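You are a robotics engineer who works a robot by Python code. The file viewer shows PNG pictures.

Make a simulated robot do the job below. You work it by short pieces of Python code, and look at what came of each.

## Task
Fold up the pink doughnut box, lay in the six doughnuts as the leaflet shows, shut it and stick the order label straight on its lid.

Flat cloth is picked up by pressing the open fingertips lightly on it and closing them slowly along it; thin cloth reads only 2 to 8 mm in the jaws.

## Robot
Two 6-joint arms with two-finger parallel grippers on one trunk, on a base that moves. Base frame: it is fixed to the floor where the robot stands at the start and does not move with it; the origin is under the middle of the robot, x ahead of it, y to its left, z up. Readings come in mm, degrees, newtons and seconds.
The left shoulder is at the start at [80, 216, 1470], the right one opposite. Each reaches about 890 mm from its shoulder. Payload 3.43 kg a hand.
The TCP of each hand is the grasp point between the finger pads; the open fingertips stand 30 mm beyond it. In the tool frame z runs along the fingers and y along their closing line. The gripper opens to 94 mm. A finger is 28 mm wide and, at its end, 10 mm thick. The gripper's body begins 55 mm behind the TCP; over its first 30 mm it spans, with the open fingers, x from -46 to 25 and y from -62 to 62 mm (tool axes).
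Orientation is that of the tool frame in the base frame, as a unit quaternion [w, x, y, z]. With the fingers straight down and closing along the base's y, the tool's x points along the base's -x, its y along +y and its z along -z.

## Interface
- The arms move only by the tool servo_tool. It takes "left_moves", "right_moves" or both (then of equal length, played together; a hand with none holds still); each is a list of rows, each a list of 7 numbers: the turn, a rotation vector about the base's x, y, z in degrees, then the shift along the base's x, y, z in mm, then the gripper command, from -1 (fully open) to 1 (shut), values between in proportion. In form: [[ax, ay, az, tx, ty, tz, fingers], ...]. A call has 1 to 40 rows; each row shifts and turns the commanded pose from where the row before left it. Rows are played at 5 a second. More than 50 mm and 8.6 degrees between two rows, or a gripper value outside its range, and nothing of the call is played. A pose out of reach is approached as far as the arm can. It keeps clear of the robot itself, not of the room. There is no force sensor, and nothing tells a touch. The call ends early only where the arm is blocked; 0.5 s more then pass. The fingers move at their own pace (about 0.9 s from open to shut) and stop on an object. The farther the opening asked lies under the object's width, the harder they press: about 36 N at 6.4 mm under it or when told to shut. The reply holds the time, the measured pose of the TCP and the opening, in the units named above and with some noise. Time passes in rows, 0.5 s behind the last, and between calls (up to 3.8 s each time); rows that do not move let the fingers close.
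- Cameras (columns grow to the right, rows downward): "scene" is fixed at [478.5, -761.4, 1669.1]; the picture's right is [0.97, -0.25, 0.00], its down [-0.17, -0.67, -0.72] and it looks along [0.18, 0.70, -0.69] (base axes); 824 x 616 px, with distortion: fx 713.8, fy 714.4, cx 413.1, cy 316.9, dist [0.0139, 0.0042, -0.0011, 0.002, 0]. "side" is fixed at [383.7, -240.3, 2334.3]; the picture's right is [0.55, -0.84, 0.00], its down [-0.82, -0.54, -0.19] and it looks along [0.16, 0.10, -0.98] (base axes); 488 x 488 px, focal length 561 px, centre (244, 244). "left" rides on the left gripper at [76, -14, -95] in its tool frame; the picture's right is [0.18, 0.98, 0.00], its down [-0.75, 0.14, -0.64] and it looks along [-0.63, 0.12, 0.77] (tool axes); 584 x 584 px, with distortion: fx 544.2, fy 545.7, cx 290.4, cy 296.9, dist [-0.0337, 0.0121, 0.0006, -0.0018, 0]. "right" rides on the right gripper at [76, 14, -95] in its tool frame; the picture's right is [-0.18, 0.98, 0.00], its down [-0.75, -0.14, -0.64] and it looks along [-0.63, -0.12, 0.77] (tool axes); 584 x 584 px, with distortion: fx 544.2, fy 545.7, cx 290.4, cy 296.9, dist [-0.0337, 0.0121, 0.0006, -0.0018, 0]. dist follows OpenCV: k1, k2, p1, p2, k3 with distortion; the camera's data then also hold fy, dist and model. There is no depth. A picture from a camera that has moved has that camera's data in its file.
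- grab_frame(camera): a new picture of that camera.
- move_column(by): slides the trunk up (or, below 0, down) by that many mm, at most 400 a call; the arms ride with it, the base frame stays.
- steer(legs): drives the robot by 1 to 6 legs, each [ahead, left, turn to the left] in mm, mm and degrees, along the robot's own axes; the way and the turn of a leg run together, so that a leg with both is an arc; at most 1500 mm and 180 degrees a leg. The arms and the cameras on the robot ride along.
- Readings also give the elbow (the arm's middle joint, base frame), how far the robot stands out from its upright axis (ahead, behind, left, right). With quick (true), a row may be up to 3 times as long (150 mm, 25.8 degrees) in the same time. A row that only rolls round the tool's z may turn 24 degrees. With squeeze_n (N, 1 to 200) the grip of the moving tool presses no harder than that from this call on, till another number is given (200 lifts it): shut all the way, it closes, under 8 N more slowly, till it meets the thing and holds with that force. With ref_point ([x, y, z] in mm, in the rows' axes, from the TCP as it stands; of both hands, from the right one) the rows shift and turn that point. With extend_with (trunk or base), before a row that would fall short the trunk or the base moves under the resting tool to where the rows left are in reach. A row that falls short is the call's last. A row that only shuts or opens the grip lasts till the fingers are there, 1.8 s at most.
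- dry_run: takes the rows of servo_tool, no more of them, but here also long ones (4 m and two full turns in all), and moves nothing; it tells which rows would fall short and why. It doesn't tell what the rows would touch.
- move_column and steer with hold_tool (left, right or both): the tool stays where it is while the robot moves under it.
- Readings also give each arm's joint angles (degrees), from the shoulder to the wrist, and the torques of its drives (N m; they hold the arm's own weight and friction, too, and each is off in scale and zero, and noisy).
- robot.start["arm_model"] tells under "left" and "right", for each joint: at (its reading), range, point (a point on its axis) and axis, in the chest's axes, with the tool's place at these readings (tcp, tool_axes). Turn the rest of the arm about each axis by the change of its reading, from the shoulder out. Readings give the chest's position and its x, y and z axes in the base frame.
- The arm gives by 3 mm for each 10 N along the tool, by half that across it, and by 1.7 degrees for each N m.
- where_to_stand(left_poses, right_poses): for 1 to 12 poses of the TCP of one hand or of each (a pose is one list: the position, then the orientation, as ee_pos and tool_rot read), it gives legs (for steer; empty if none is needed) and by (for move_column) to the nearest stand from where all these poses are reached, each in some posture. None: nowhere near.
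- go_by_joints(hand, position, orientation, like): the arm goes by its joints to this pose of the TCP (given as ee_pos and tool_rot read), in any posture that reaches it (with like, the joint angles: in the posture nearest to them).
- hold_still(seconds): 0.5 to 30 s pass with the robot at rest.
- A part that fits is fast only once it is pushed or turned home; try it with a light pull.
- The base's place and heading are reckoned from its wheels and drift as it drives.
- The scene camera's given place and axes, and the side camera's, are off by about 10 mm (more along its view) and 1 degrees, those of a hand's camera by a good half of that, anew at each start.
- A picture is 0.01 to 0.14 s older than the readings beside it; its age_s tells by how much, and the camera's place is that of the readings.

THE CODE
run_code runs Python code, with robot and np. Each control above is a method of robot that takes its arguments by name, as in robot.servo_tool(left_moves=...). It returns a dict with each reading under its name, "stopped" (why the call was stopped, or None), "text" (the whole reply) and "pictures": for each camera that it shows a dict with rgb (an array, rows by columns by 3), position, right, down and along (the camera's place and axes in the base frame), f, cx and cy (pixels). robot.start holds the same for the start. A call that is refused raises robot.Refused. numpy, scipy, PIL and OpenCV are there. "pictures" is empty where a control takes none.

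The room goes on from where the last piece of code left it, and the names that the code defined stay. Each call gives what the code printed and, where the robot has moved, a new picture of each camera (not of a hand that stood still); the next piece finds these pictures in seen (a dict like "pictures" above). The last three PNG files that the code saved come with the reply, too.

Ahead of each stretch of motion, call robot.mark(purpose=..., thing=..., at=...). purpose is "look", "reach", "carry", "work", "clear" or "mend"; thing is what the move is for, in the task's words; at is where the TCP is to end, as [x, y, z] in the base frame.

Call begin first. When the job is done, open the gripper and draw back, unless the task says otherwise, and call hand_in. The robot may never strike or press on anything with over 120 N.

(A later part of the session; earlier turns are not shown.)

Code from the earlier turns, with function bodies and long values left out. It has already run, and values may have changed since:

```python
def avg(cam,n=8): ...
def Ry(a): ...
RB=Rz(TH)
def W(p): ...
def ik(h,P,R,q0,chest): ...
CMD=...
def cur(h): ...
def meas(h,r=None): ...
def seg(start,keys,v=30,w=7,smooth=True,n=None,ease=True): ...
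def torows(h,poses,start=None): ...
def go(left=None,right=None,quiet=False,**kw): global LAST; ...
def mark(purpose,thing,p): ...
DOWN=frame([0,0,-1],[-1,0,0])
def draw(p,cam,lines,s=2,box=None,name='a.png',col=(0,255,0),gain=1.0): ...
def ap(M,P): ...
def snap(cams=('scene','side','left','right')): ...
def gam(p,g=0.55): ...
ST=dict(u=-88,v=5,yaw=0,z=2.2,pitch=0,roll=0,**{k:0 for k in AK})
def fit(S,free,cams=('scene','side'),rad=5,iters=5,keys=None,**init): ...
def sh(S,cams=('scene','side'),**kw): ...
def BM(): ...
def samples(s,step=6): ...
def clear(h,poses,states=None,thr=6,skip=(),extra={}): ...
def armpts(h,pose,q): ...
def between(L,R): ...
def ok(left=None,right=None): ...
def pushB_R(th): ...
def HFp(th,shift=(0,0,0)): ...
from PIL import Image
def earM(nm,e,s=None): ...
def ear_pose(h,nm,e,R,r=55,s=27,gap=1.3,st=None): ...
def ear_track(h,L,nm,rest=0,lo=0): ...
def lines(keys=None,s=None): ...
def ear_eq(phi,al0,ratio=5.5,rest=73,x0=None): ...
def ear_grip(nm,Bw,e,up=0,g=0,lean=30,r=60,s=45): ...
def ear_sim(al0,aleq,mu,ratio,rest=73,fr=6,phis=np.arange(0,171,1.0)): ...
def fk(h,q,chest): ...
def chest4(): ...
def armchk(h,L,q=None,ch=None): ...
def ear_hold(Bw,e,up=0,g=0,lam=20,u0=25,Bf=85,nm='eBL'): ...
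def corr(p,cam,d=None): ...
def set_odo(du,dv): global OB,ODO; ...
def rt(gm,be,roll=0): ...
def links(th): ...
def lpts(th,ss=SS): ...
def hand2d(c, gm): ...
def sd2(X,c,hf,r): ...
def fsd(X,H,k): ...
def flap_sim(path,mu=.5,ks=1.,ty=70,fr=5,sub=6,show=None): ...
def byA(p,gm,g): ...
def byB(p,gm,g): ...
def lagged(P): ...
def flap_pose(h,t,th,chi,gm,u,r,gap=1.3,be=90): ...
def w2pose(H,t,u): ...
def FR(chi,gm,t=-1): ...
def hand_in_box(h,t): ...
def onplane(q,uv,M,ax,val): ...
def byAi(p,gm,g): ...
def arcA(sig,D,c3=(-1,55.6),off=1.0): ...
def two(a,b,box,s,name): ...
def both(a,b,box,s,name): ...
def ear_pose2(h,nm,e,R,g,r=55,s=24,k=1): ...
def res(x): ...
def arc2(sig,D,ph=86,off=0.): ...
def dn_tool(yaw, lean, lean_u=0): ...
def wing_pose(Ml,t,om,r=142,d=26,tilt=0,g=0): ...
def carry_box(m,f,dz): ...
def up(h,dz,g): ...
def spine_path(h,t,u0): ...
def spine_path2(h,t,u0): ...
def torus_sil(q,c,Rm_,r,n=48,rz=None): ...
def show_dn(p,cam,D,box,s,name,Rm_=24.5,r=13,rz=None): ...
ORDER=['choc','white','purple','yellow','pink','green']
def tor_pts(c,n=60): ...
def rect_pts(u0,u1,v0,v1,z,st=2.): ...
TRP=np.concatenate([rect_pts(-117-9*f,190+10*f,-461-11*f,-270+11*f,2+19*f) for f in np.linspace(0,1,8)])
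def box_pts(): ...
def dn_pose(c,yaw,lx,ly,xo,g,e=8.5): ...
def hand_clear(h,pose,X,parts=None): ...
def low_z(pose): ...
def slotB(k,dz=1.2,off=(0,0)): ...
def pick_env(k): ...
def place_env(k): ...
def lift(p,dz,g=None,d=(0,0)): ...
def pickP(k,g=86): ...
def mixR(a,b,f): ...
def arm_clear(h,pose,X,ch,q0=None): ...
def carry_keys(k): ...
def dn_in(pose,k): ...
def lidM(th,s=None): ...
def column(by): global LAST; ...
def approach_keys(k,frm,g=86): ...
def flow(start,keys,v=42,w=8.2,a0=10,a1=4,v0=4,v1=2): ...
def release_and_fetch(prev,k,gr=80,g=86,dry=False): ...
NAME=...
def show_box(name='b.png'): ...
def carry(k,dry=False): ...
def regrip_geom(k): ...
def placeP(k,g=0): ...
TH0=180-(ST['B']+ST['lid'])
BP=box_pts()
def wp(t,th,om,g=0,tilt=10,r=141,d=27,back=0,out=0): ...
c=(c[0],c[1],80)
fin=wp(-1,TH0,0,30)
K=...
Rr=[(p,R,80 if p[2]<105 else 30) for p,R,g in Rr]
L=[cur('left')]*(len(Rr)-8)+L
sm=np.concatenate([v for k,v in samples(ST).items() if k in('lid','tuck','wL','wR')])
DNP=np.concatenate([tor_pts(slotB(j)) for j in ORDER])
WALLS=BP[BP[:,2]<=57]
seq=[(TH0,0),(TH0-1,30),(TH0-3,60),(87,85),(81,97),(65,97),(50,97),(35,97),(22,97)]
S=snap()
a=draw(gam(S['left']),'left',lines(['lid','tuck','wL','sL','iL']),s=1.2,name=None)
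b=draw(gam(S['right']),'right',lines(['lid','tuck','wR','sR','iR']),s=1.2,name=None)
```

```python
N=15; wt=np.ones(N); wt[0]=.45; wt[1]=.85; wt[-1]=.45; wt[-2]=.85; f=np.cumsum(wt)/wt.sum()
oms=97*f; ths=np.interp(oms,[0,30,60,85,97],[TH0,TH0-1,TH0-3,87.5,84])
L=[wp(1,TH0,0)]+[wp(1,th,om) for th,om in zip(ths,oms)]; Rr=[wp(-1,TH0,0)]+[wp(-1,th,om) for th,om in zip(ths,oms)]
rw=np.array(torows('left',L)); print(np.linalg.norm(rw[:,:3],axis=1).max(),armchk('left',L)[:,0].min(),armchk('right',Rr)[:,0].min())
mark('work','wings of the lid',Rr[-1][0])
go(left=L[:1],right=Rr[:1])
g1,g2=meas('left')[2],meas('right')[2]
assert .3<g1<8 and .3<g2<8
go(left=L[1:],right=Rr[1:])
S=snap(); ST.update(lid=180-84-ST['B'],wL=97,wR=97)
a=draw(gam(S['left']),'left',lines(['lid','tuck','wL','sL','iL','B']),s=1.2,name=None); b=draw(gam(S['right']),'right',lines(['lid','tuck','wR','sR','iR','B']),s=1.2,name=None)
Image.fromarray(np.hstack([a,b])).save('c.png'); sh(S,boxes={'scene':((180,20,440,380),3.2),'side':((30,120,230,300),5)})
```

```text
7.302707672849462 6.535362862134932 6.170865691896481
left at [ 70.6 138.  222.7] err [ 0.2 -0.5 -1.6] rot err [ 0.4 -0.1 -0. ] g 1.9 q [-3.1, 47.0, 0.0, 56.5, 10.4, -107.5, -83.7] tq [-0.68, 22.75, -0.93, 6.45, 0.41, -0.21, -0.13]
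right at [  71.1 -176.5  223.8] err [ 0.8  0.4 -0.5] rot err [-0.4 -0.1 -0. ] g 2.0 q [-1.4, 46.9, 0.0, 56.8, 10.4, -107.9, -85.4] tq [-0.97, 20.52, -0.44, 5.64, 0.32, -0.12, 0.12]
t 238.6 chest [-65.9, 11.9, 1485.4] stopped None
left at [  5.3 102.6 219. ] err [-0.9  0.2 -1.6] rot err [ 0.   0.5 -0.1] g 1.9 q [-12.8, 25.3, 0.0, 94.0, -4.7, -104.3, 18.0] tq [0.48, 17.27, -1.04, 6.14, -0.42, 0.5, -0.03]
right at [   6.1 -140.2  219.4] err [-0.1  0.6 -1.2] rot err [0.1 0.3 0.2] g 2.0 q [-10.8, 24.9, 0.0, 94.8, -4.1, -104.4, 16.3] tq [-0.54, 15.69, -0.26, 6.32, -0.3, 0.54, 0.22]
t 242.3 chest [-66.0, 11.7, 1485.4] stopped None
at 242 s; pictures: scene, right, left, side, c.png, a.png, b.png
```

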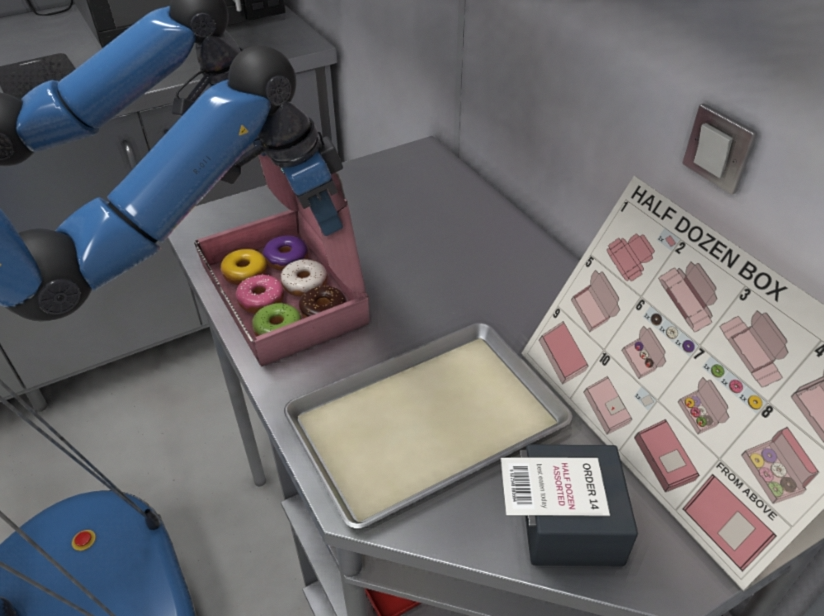

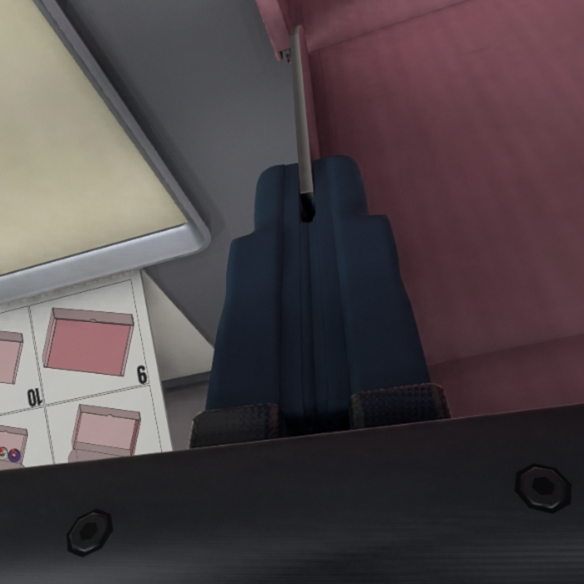

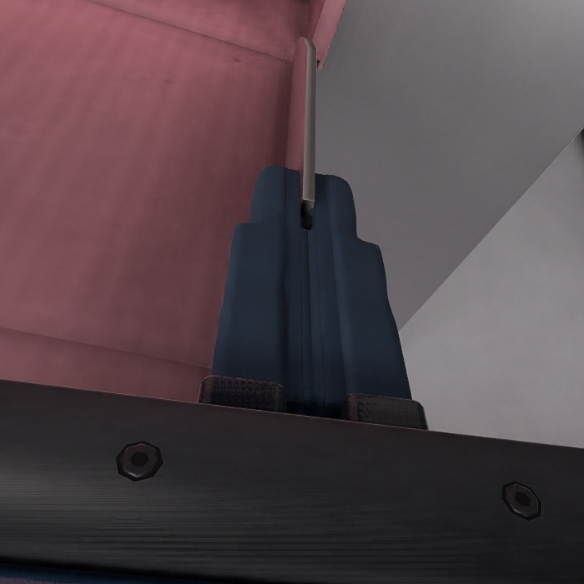

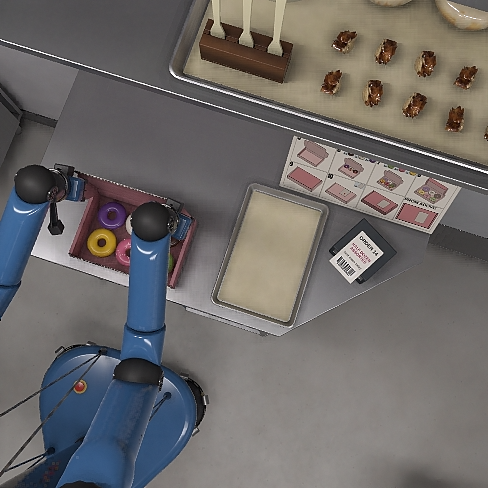

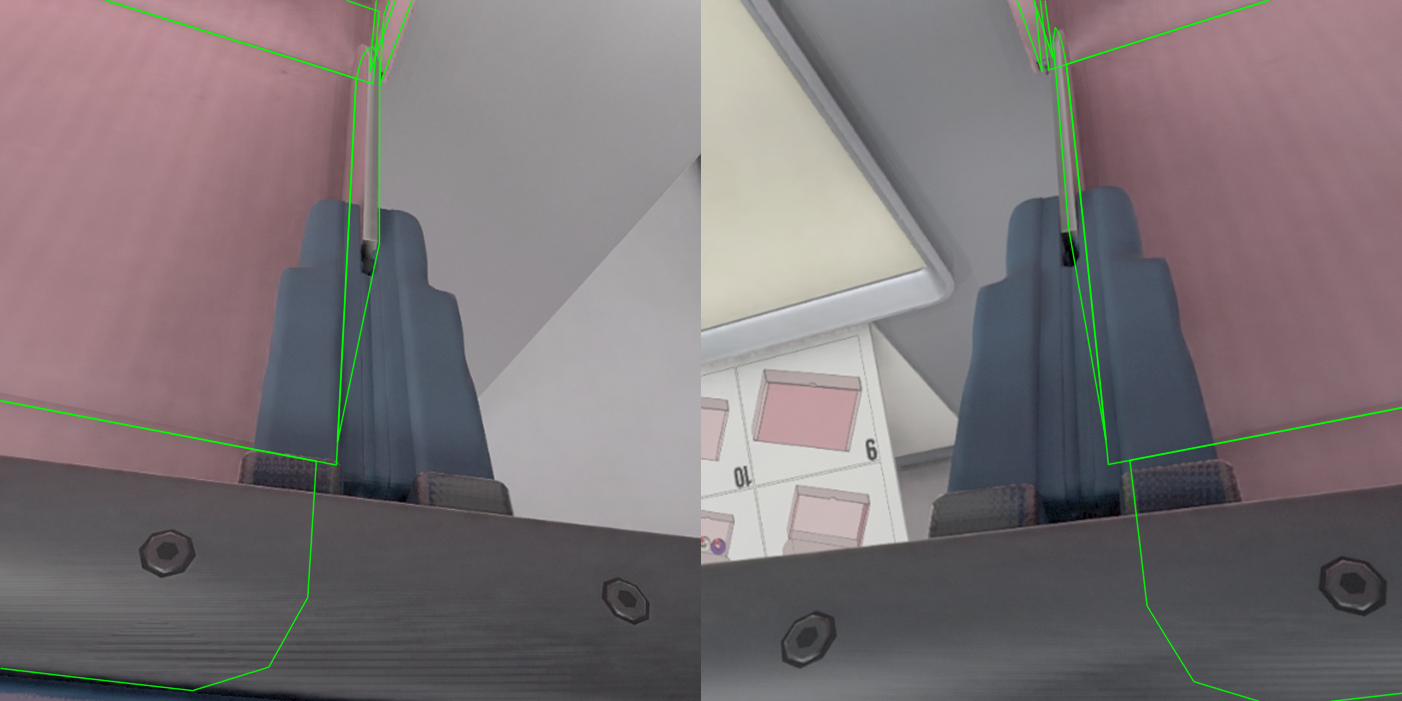

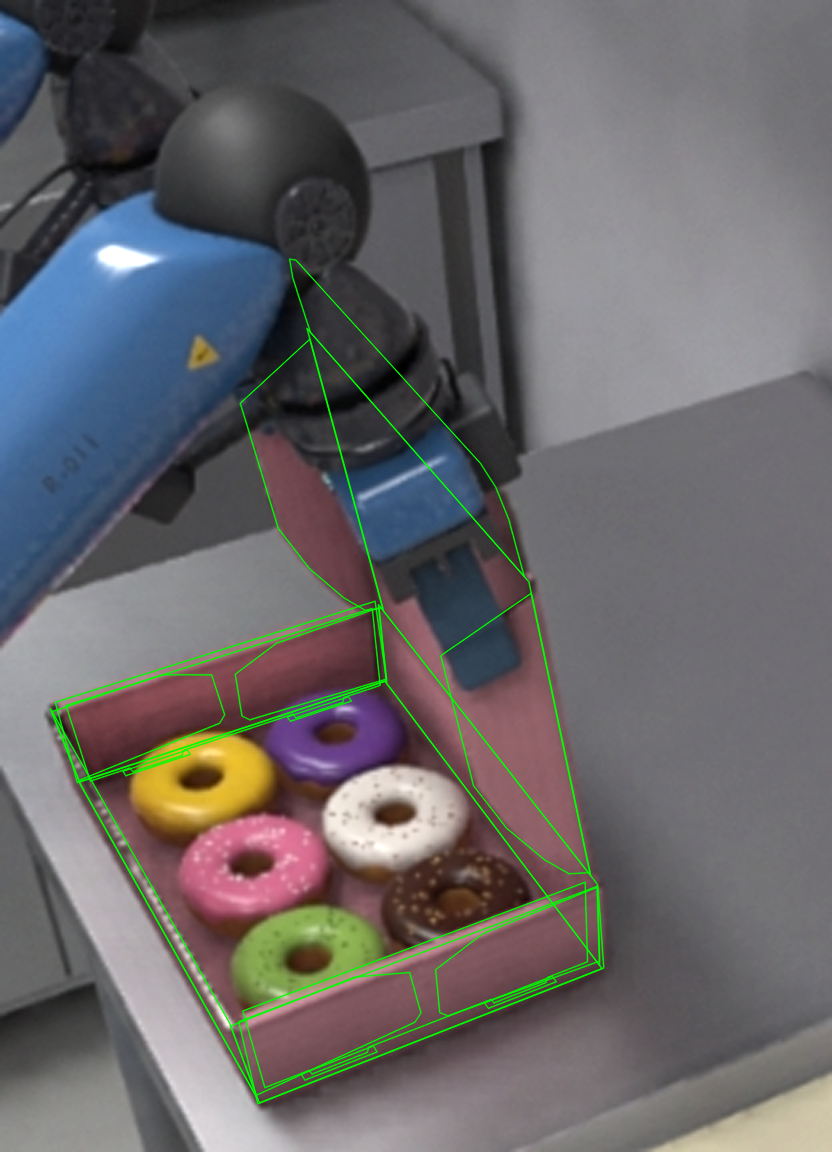

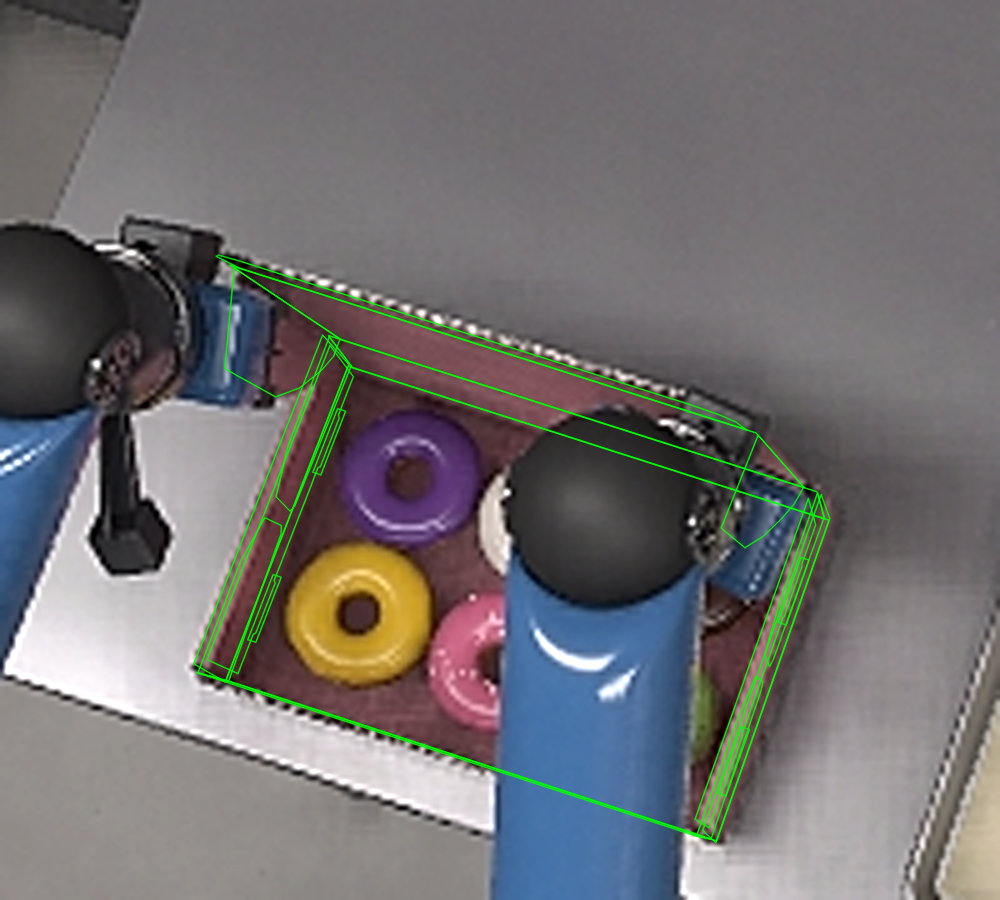

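```python
N=15; wt=np.interp(np.arange(N),[0,2,8,12,14],[.45,1,1,.7,.3]); f=np.cumsum(wt)/wt.sum(); ths=84-(84-23)*f
L=[wp(1,th,97) for th in ths]; Rr=[wp(-1,th,97) for th in ths]
r=armchk('left',L); print(np.c_[ths,r].round()); between(L,Rr)
TAB=np.array([[u,v,0] for u in np.arange(-155,-100,5.) for v in np.arange(-250,250,5.)])
print(hand_clear('left',L[-1],np.r_[WALLS,TAB,DNP]),hand_clear('right',Rr[-1],np.r_[WALLS,TAB,DNP]))
assert ok(left=L,right=Rr)
mark('work','lid of the box',Rr[-1][0])
go(left=L,right=Rr)
S=snap(); ST.update(lid=180-23-ST['B'])
a=draw(gam(S['left']),'left',lines(['lid','tuck','wL','sL','iL','F']),s=1.2,name=None); b=draw(gam(S['right']),'right',lines(['lid','tuck','wR','sR','iR','F']),s=1.2,name=None)
Image.fromarray(np.hstack([a,b])).save('c.png'); sh(S,boxes={'scene':((130,150,420,400),3.6),'side':((30,160,230,320),5)})
```

```text
[[  82.   13.  306.    0.  -13.   23.   97.   -5. -102.   18.]
 [  78.   16.  291.    0.  -14.   19.  101.   -6.  -99.   19.]
 [  73.   21.  272.    0.  -15.   14.  106.   -8.  -94.   20.]
 [  68.   27.  255.    0.  -16.    9.  110.  -10.  -88.   21.]
 [  63.   33.  242.    0.  -17.    4.  112.  -11.  -82.   23.]
 [  58.   33.  234.    0.  -18.   -0.  114.  -14.  -74.   25.]
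 [  53.   33.  230.    0.  -20.   -5.  114.  -17.  -66.   28.]
 [  48.   34.  231.    0.  -21.   -9.  113.  -21.  -57.   32.]
 [  43.   35.  235.    0.  -23.  -12.  112.  -27.  -49.   38.]
 [  39.   38.  239.    0.  -24.  -14.  109.  -35.  -41.   46.]
 [  34.   41.  243.    0.  -25.  -16.  106.  -44.  -35.   57.]
 [  30.   45.  246.    0.  -26.  -16.  102.  -56.  -31.   69.]
 [  27.   49.  247.    0.  -27.  -17.   98.  -70.  -28.   83.]
 [  24.   49.  247.    0.  -27.  -17.   95.  -81.  -28.   94.]
 [  23.   50.  247.    0.  -27.  -16.   93.  -87.  -28.  101.]]
between hands (127, 0)
14.251340919433208 14.251340919433204
left at [-114.6  101.6   92.3] err [-1.  -0.8  0.7] rot err [ 0.2 -0.3 -0. ] g 1.9 q [-27.5, -16.5, 0.0, 92.7, -88.5, -28.0, 101.6] tq [-0.35, 3.73, -0.95, 5.32, 0.04, 0.47, -0.16]
right at [-115.1 -140.8   90.2] err [-1.5  0.  -1.4] rot err [ 0.1 -0.1 -0.1] g 2.0 q [-23.7, -17.5, 0.0, 93.5, -89.5, -24.1, 102.1] tq [-1.58, 4.62, -0.21, 6.44, -0.8, 0.2, 0.39]
t 245.8 chest [-66.0, 10.0, 1486.3] stopped None
at 246 s; pictures: scene, right, left, side, c.png, a.png, b.png
```

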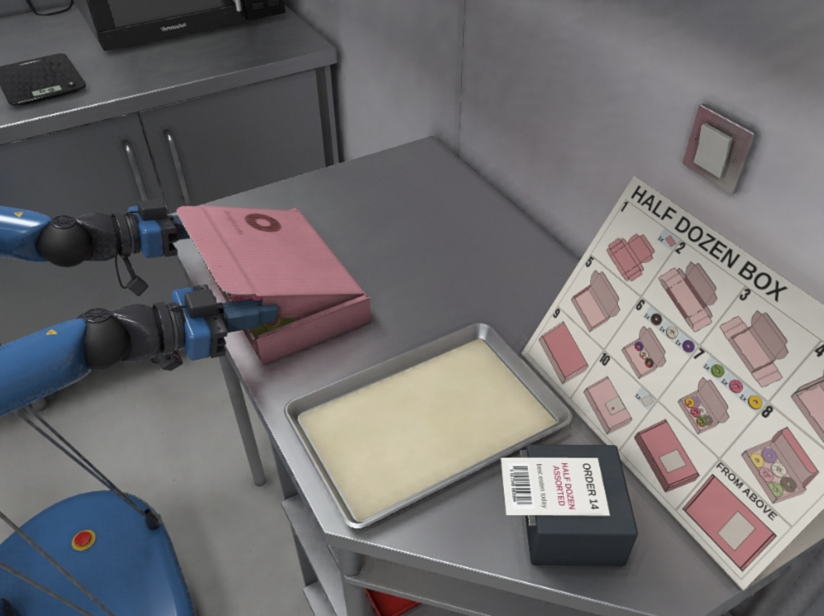

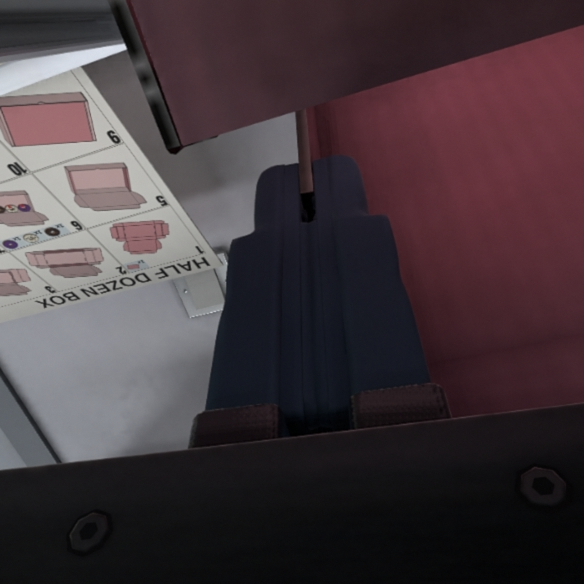

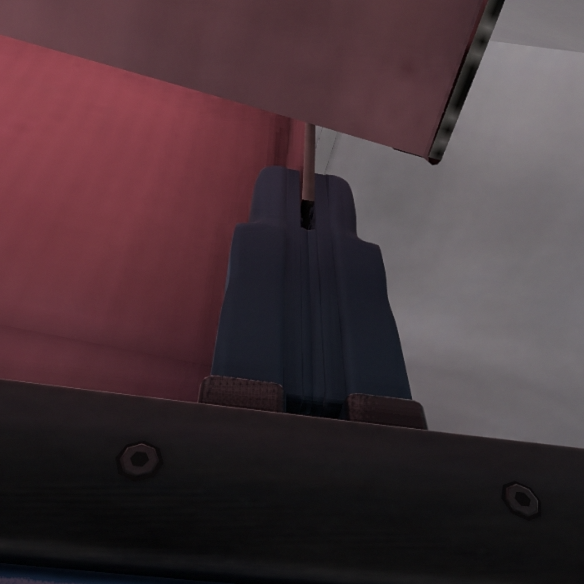

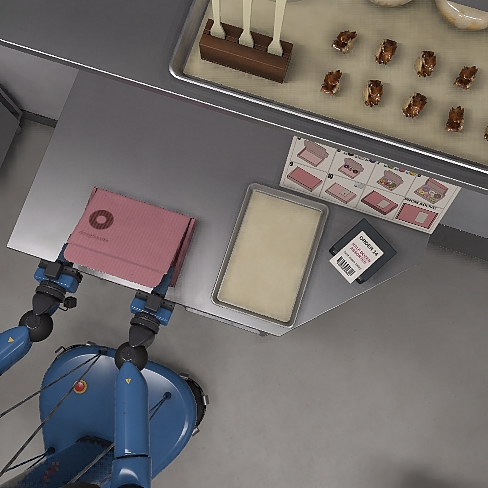

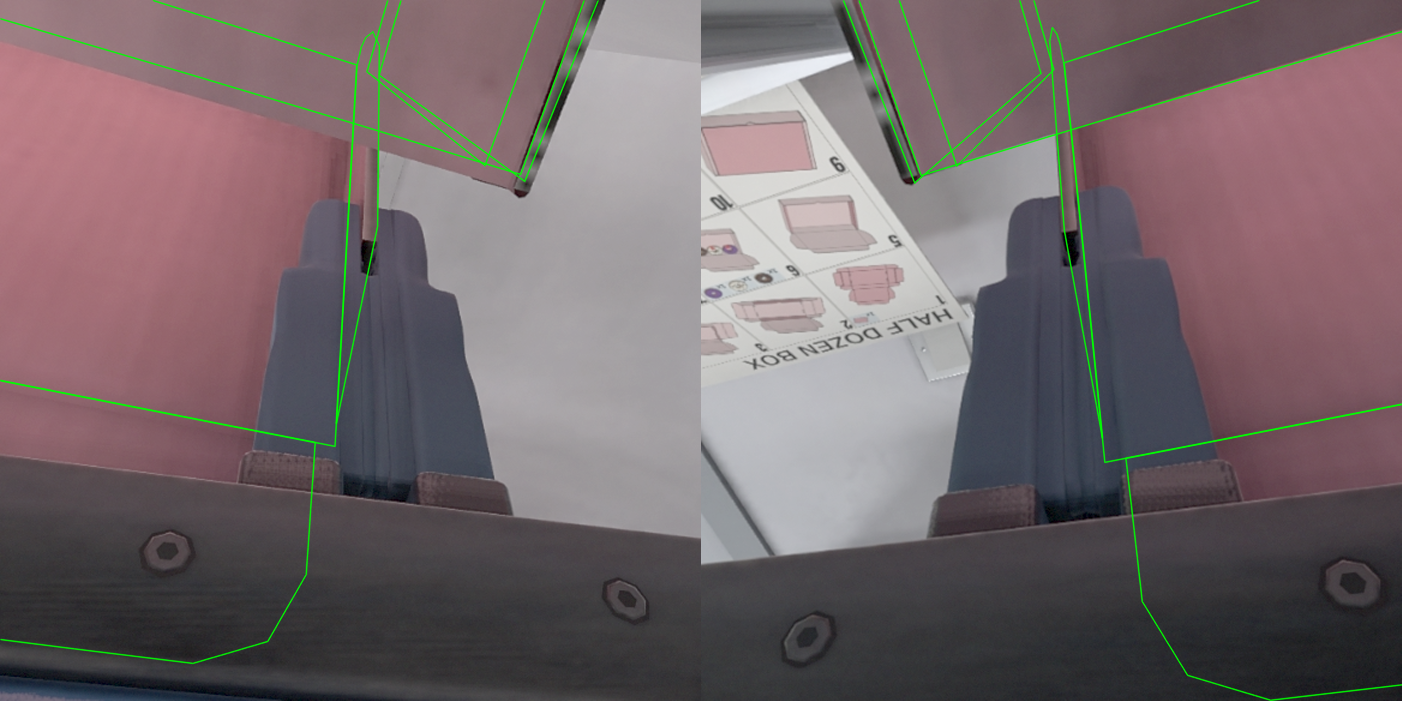

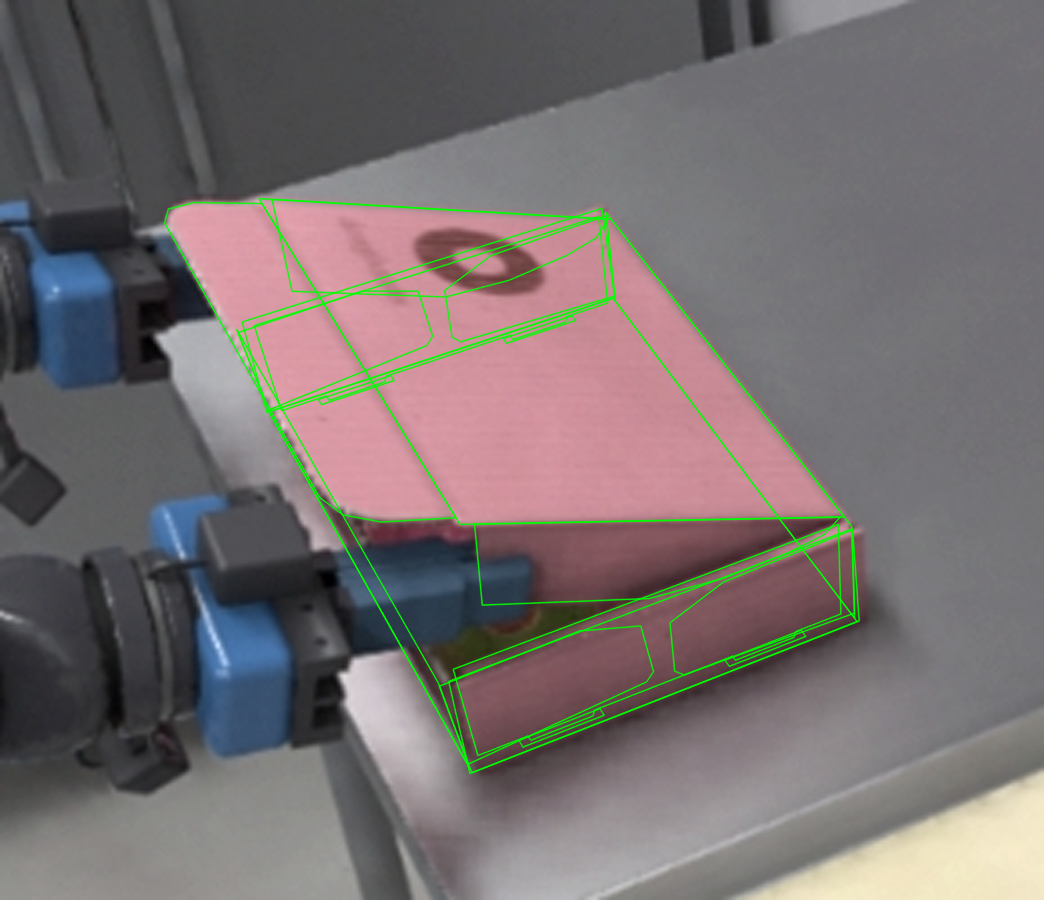

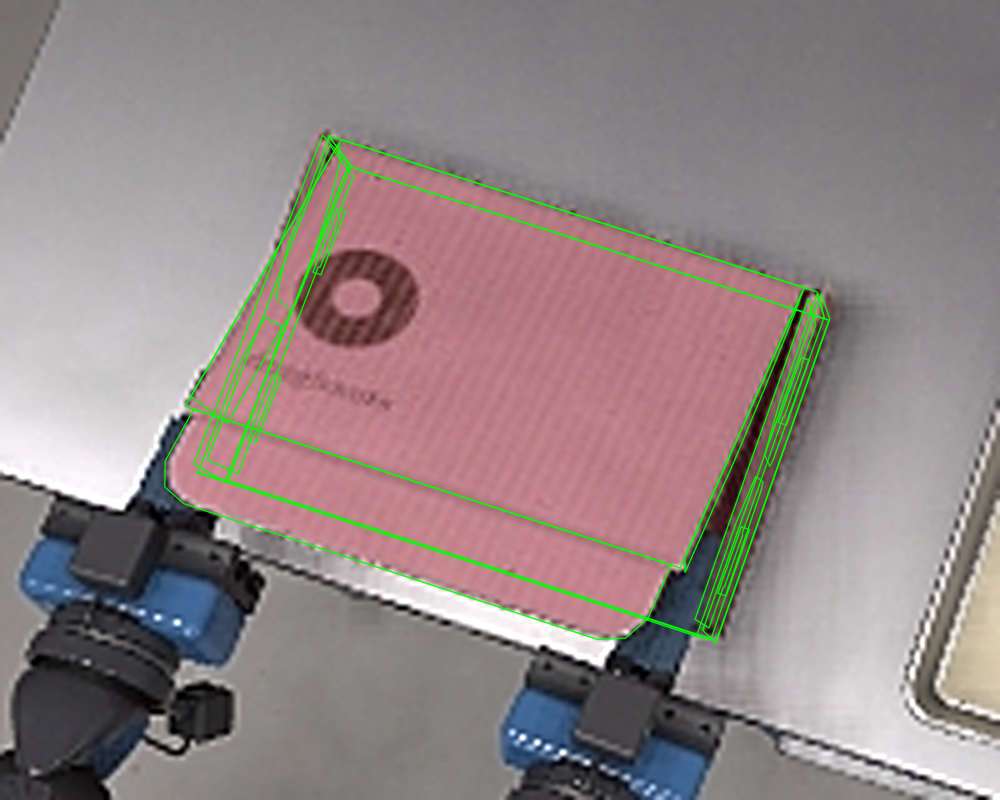

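```python
S2={'scene':avg('scene',3),'side':avg('side',3)}
fit(S2,'u v yaw B lid tuck',keys=['lid','tuck','sR','base'],B=89.5,lid=67.5,u=-33.5)
TH1=180-ST['B']-ST['lid']; print('theta',TH1)
def tuck_pose(th,tau,vb,beta=35,D=26,lift_=0,g=0):
    M=lidM(th); C=ap(M,[175,vb,0]); Rb=BM()[:3,:3]; e=np.radians(th-tau); b=np.radians(beta)
    dr=Rb@np.array([-np.cos(e),0,np.sin(e)]); n=Rb@np.array([np.sin(e),0,np.cos(e)]); R=Rb@Ry(-beta)@DOWN
    F=C+D*dr+1.3*n if th-tau<=-beta else C+48*dr+1.3*n-(48-D)*R[:,0]
    return (F+14*R[:,0]-30*R[:,2]+[0,0,lift_],R,g)
def stop_pose(vb,lean=15,g=80,gap=0,dz=0):
    R=BM()[:3,:3]@Ry(-lean)@DOWN; Hh=ap(lidM(0),[0,vb,0]); cpt=Hh+R[:,0]*(-1.5-gap)
    return (cpt-14*R[:,0]+(16-30)*R[:,2]+[0,0,dz],R,g)
for beta in(30,38,45):
  for vb in(-20,-45):
    P=[tuck_pose(TH1,t,vb,beta) for t in(3,30,60,85,108)]+[tuck_pose(12,108,vb,beta)]
    r=armchk('right',P,q=[-20,0,0,110,0,-80,10]); print(beta,vb,r[:,0].round(),r[:,1].round(),r[:,2].max().round(1))
for lean in(12,18,25):
    r=armchk('left',[stop_pose(10,lean)],q=[-20,40,0,50,0,-80,10]); print(lean,r.round(),stop_pose(10,lean)[0])
def gap2(pl,pr):
    ch=chest4(); A=[]
    for h,x,q0 in(('left',pl,[-20,40,0,50,0,-80,10]),('right',pr,[-20,0,0,110,0,-80,10])):
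        q=ik(h,W(x[0]),RB@x[1],q0,ch)[0]; A.append(armpts(h,x,q))
    return (np.linalg.norm(A[0][0][:,None]-A[1][0][None],axis=2)-A[0][1][:,None]-A[1][1][None]).min()
for vl,vr in[(10,-20),(20,-20),(0,-40),(-10,-50),(-25,-65)]:
    print(vl,vr,[round(gap2(stop_pose(vl,18),tuck_pose(th,t,vr,38))) for th,t in[(TH1,3),(TH1,60),(TH1,108),(12,108)]])
```

```text
fit [-31.3, -20.5, 0.3, 91.6, 65.2, 0.9] sd [0.4, 0.2, 0.1, 0.5, 0.5, 0.8] n 205 med 0.09
{'u': -31.3, 'v': -20.5, 'yaw': 0.3, 'B': 91.6, 'lid': 65.2, 'tuck': 0.9}
theta 23.19285865543752
30 -20 [24. 28. 32. 34. 35. 40.] [226. 228. 227. 227. 226. 227.] 0.0
30 -45 [25. 29. 33. 35. 35. 41.] [229. 231. 230. 229. 228. 230.] 0.0
38 -20 [27. 30. 35. 37. 39. 44.] [233. 236. 235. 232. 230. 232.] 0.0
38 -45 [25. 28. 32. 35. 37. 42.] [237. 240. 238. 236. 233. 235.] 0.0
45 -20 [27. 30. 35. 38. 40. 45.] [243. 246. 243. 240. 236. 238.] 0.0
45 -45 [25. 28. 33. 36. 37. 43.] [248. 251. 248. 244. 240. 242.] 0.0
12 [[ 28. 365.   0. -21.  46.  30.  -5. -65.  23.]] [ 68.4 -10.   71.3]
18 [[ 41. 339.   0. -22.  39.  43.  -7. -65.  25.]] [ 66.6 -10.   72.5]
25 [[ 50. 317.   0. -23.  33.  52. -11. -62.  27.]] [ 64.3 -10.1  73.6]
10 -20 [32, 48, 49, 66]
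20 -20 [35, 52, 52, 69]
0 -40 [44, 63, 53, 72]
-10 -50 [48, 67, 53, 72]
-25 -65 [55, 67, 53, 72]
at 246 s; pictures: none, as the robot has not moved
```

```python
def env_now(skip=()): 
    return np.concatenate([v for k,v in samples(ST).items() if k not in skip and not k.startswith('e')])
TABP=np.array([[u,v,0] for u in np.arange(-155,200,6.) for v in np.arange(-300,293,6.)])
def wing_exit(h,t):
    c=cur(h); c=(c[0],c[1],16); z=c[1][:,2]
    k1=(c[0]-z*27+[0,t*3,0],c[1],16)
    R2=Ry(-62)@DOWN; tip=c[0]+z*30
    k2=(tip-z*36+[0,t*40,4]-R2[:,2]*30,mixR(c[1],R2,.6),16)
    return c,[k1,k2]
c,K=wing_exit('right',-1)
hov=tuck_pose(TH1,1,-20,35,lift_=2.5)
R3=Ry(-50)@DOWN; R4=Ry(-38)@DOWN
K+=[(np.array([-130,-188,132.])-R3[:,2]*30,R3,0),(np.array([-139,-135,166.])-R4[:,2]*30,R4,0),lift(hov,16,d=(0,-14)),hov]
Rr=flow(c,K,v=32,a0=6,v0=3,a1=3); Rr=[(p,R,16 if i<5 else 0) for i,(p,R,g) in enumerate(Rr)]
ST.update(wR=89); E=env_now(); r=armchk('right',Rr)
print(np.c_[[p[0]+30*p[1][:,2] for p in Rr],[hand_clear('right',p,E) for p in Rr],[hand_clear('right',p,np.r_[TABP,TRP]) for p in Rr],r].round()); between([cur('left')],Rr)
```

```text
[[ -90. -142.   86.    1.   70.   48.  248.    0.  -24.  -18.   94.  -89.  -25.  101.]
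 [-102. -142.   88.    4.   73.   46.  253.    0.  -25.  -20.   96.  -89.  -26.  101.]
 [-113. -149.   93.   12.   78.   44.  259.    0.  -24.  -22.  100.  -81.  -25.   93.]
 [-116. -171.   96.   15.   83.   42.  253.    0.  -18.  -24.  105.  -59.  -20.   68.]
 [-121. -183.  105.   19.   92.   35.  246.    0.  -13.  -25.  112.  -28.  -26.   34.]
 [-126. -187.  120.   30.  109.   28.  241.    0.  -11.  -24.  119.  -15.  -40.   19.]
 [-131. -186.  138.   34.  126.   22.  235.    0.  -11.  -22.  125.  -10.  -56.   13.]
 [-135. -166.  156.   22.  148.   18.  236.    0.  -15.  -18.  129.  -11.  -69.   15.]
 [-138. -142.  166.   18.  158.   18.  236.    0.  -20.  -14.  129.  -13.  -78.   18.]
 [-140. -118.  166.   17.  158.   19.  236.    0.  -25.  -12.  128.  -15.  -82.   22.]
 [-141.  -97.  166.   17.  158.   20.  235.    0.  -28.  -10.  127.  -16.  -84.   25.]
 [-141.  -79.  166.   17.  159.   21.  233.    0.  -31.   -8.  126.  -18.  -86.   27.]
 [-142.  -64.  166.   17.  159.   23.  231.    0.  -34.   -7.  124.  -19.  -87.   29.]
 [-142.  -52.  165.   17.  158.   24.  229.    0.  -35.   -6.  123.  -19.  -88.   31.]
 [-142.  -46.  158.   10.  151.   25.  229.    0.  -36.   -5.  122.  -20.  -87.   32.]
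 [-142.  -43.  153.    5.  145.   26.  229.    0.  -37.   -5.  121.  -20.  -86.   33.]
 [-142.  -41.  150.    3.  142.   27.  229.    0.  -37.   -5.  120.  -20.  -86.   33.]]
between hands (70, 16)
at 246 s; pictures: none, as the robot has not moved
```

```python
Rr=[(p,R,16 if i<4 else 0) for i,(p,R,g) in enumerate(Rr)]
assert ok(right=Rr)
mark('clear','right wing of the lid',Rr[3][0]); go(right=[c],quiet=True)
mark('reach','tuck flap of the lid',hov[0]); go(right=Rr)
S=snap()
a=draw(gam(S['right']),'right',lines(['lid','tuck','F']),s=1.5,name='c.png'); sh(S,boxes={'scene':((130,150,420,400),3.6),'side':((30,160,230,320),5)})
```

```text
left at [-115.   102.1   91.3] err [-1.4 -0.3 -0.3] rot err [ 0.1 -0.3 -0.1] g 1.9 q [-27.4, -16.5, 0.0, 92.7, -88.8, -27.8, 102.0] tq [-0.17, 3.93, -0.88, 5.42, -0.25, 0.09, -0.11]
right at [-158.1  -41.5  174.7] err [ 1.1 -0.4  0.4] rot err [-0.3 -0.1 -0.1] g 0.0 q [-37.3, -5.4, 0.0, 120.3, -20.6, -86.0, 33.2] tq [-1.75, 6.57, -0.34, 6.0, -0.36, 0.67, 0.19]
t 250.4 chest [-65.9, 10.5, 1486.3] stopped None
at 250 s; pictures: scene, right, side, c.png, a.png, b.png
```

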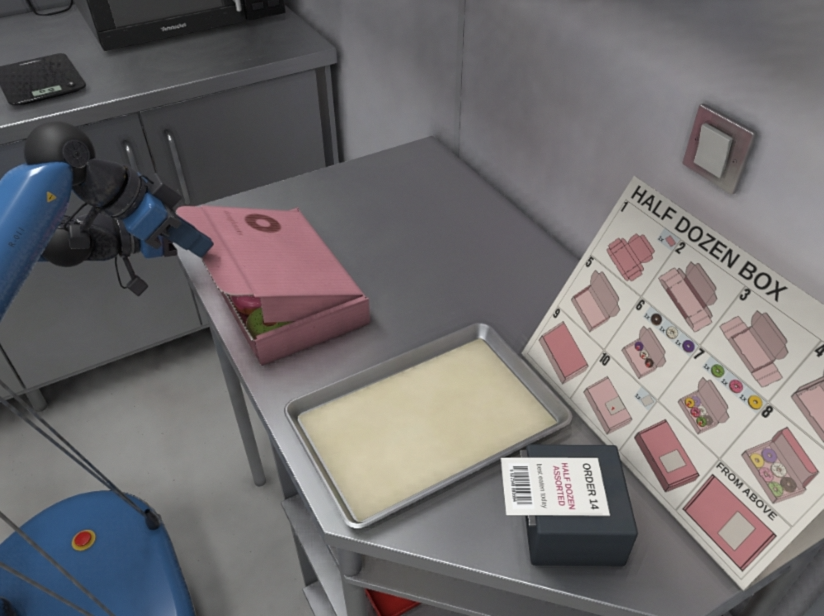

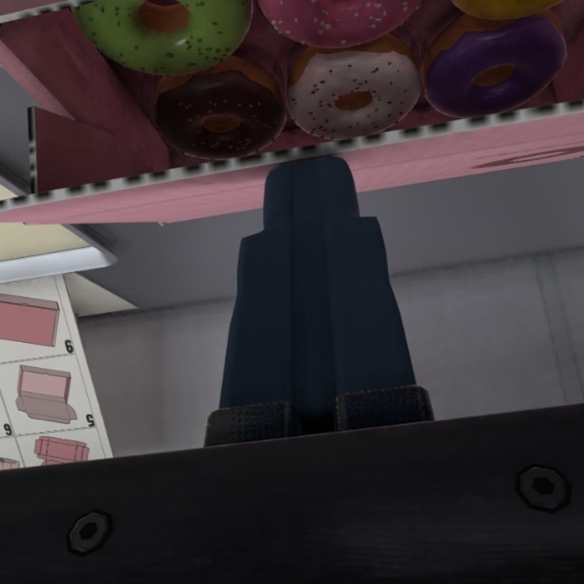

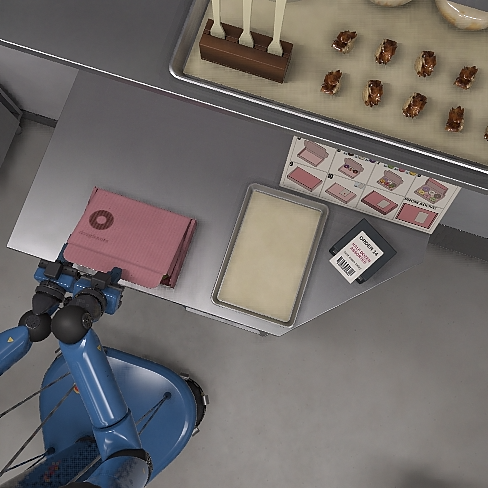

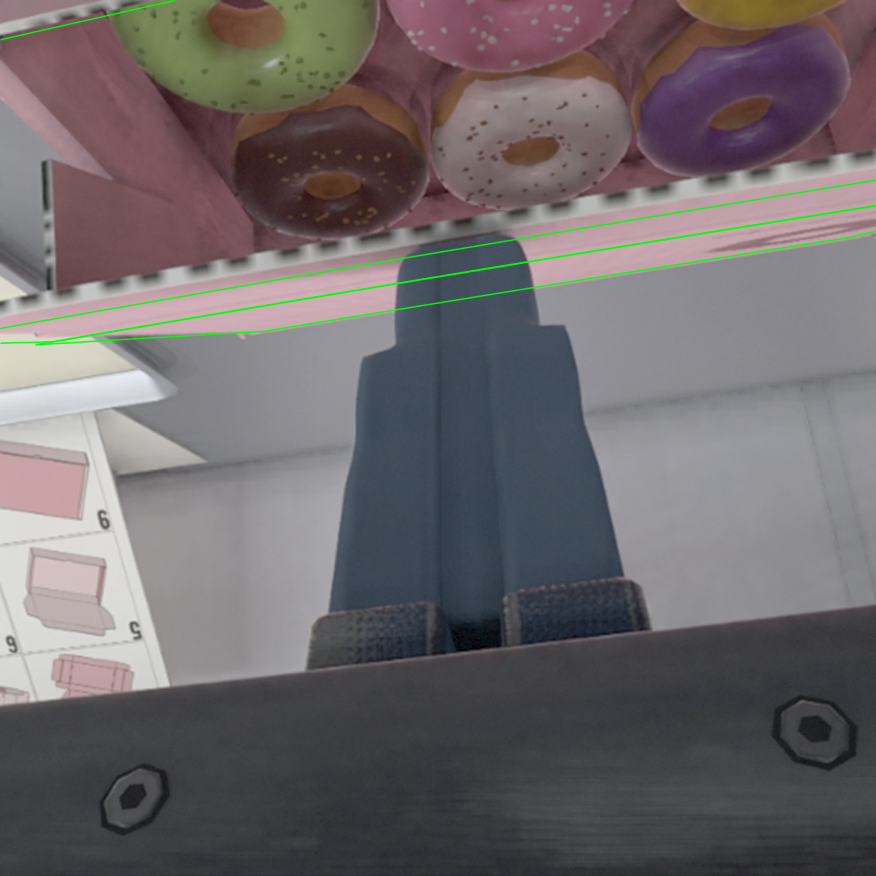

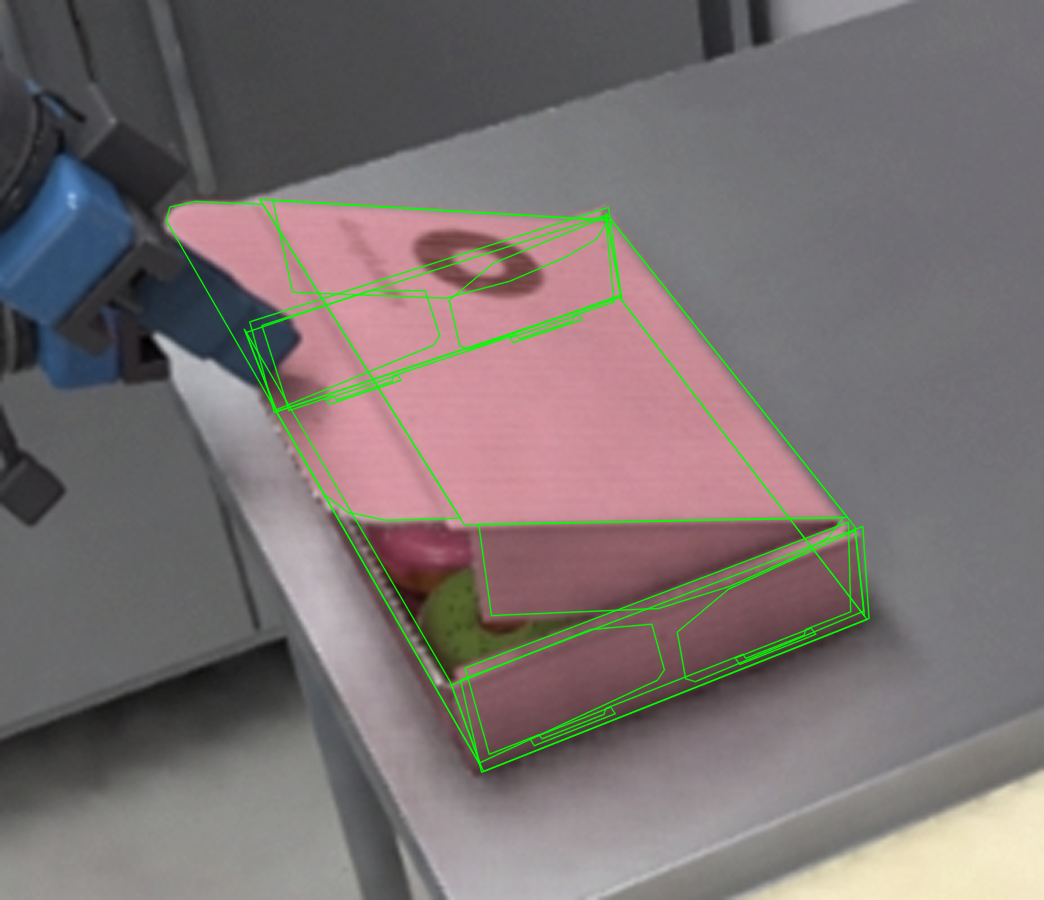

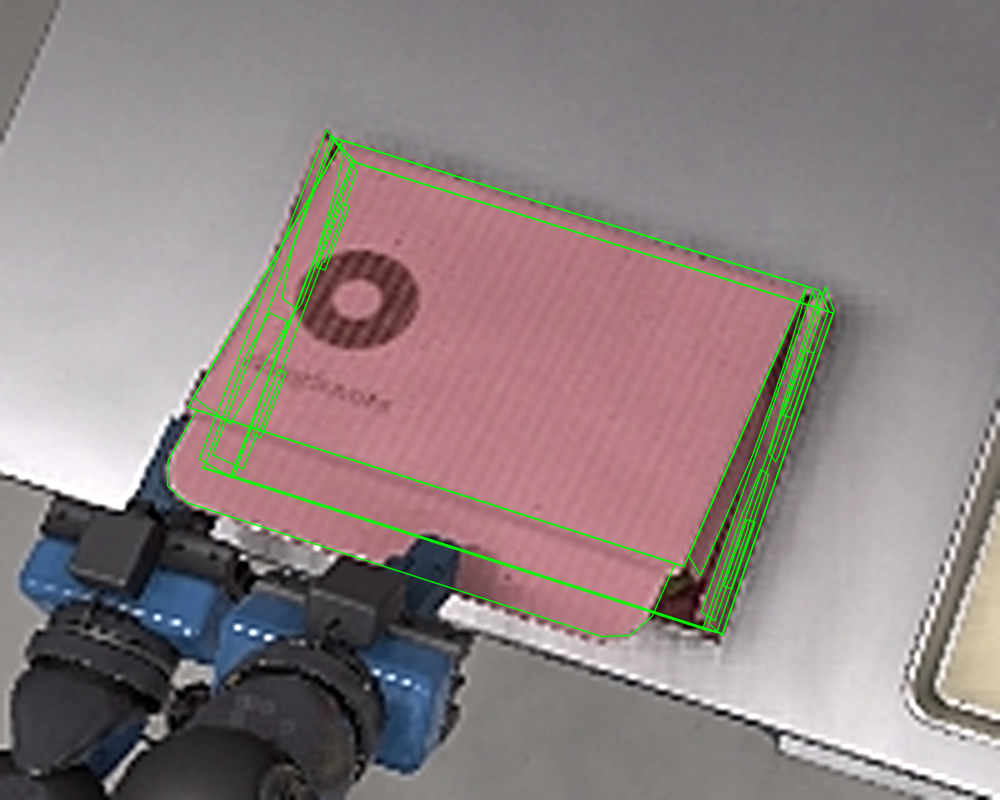

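```python
S2={'scene':avg('scene',3),'side':avg('side',3),'right':avg('right',2),'left':avg('left',2)}
fit(S2,'u v yaw B lid tuck',keys=['lid','tuck','sR','base'],tuck=5)
print('theta',180-ST['B']-ST['lid'])
draw(gam(S2['right']),'right',lines(['lid','tuck','F','wR']),s=1.5,name='c.png')
sh(S2,boxes={'scene':((160,190,380,380),5),'side':((50,175,210,300),7)})
def tip_in_box(h):
    p,R,g=meas(h); M=BM(); o=[]
    for x in(-14,14): o.append(((p+R@np.array([x,0,30.])-M[:3,3])@M[:3,:3]))
    print('far corner',o[0],'near corner',o[1]); return o
tip_in_box('right'); M=lidM(180-ST['B']-ST['lid']); print('crease',(ap(M,[175,0,0])-BM()[:3,3])@BM()[:3,:3])
```

```text
fit [-32.4, -20.7, -0.3, 91.8, 65.2, 0.1] sd [0.4, 0.2, 0.1, 0.5, 0.5, 0.9] n 196 med 0.09
{'u': -32.4, 'v': -20.7, 'yaw': -0.3, 'B': 91.8, 'lid': 65.2, 'tuck': 0.1}
theta 22.985161822302473
far corner [-96.9 -21.3 158.2] near corner [-119.8  -21.6  142.1]
crease [-73.7  -0.  122.7]
at 250 s; pictures: c.png, a.png, b.png
```

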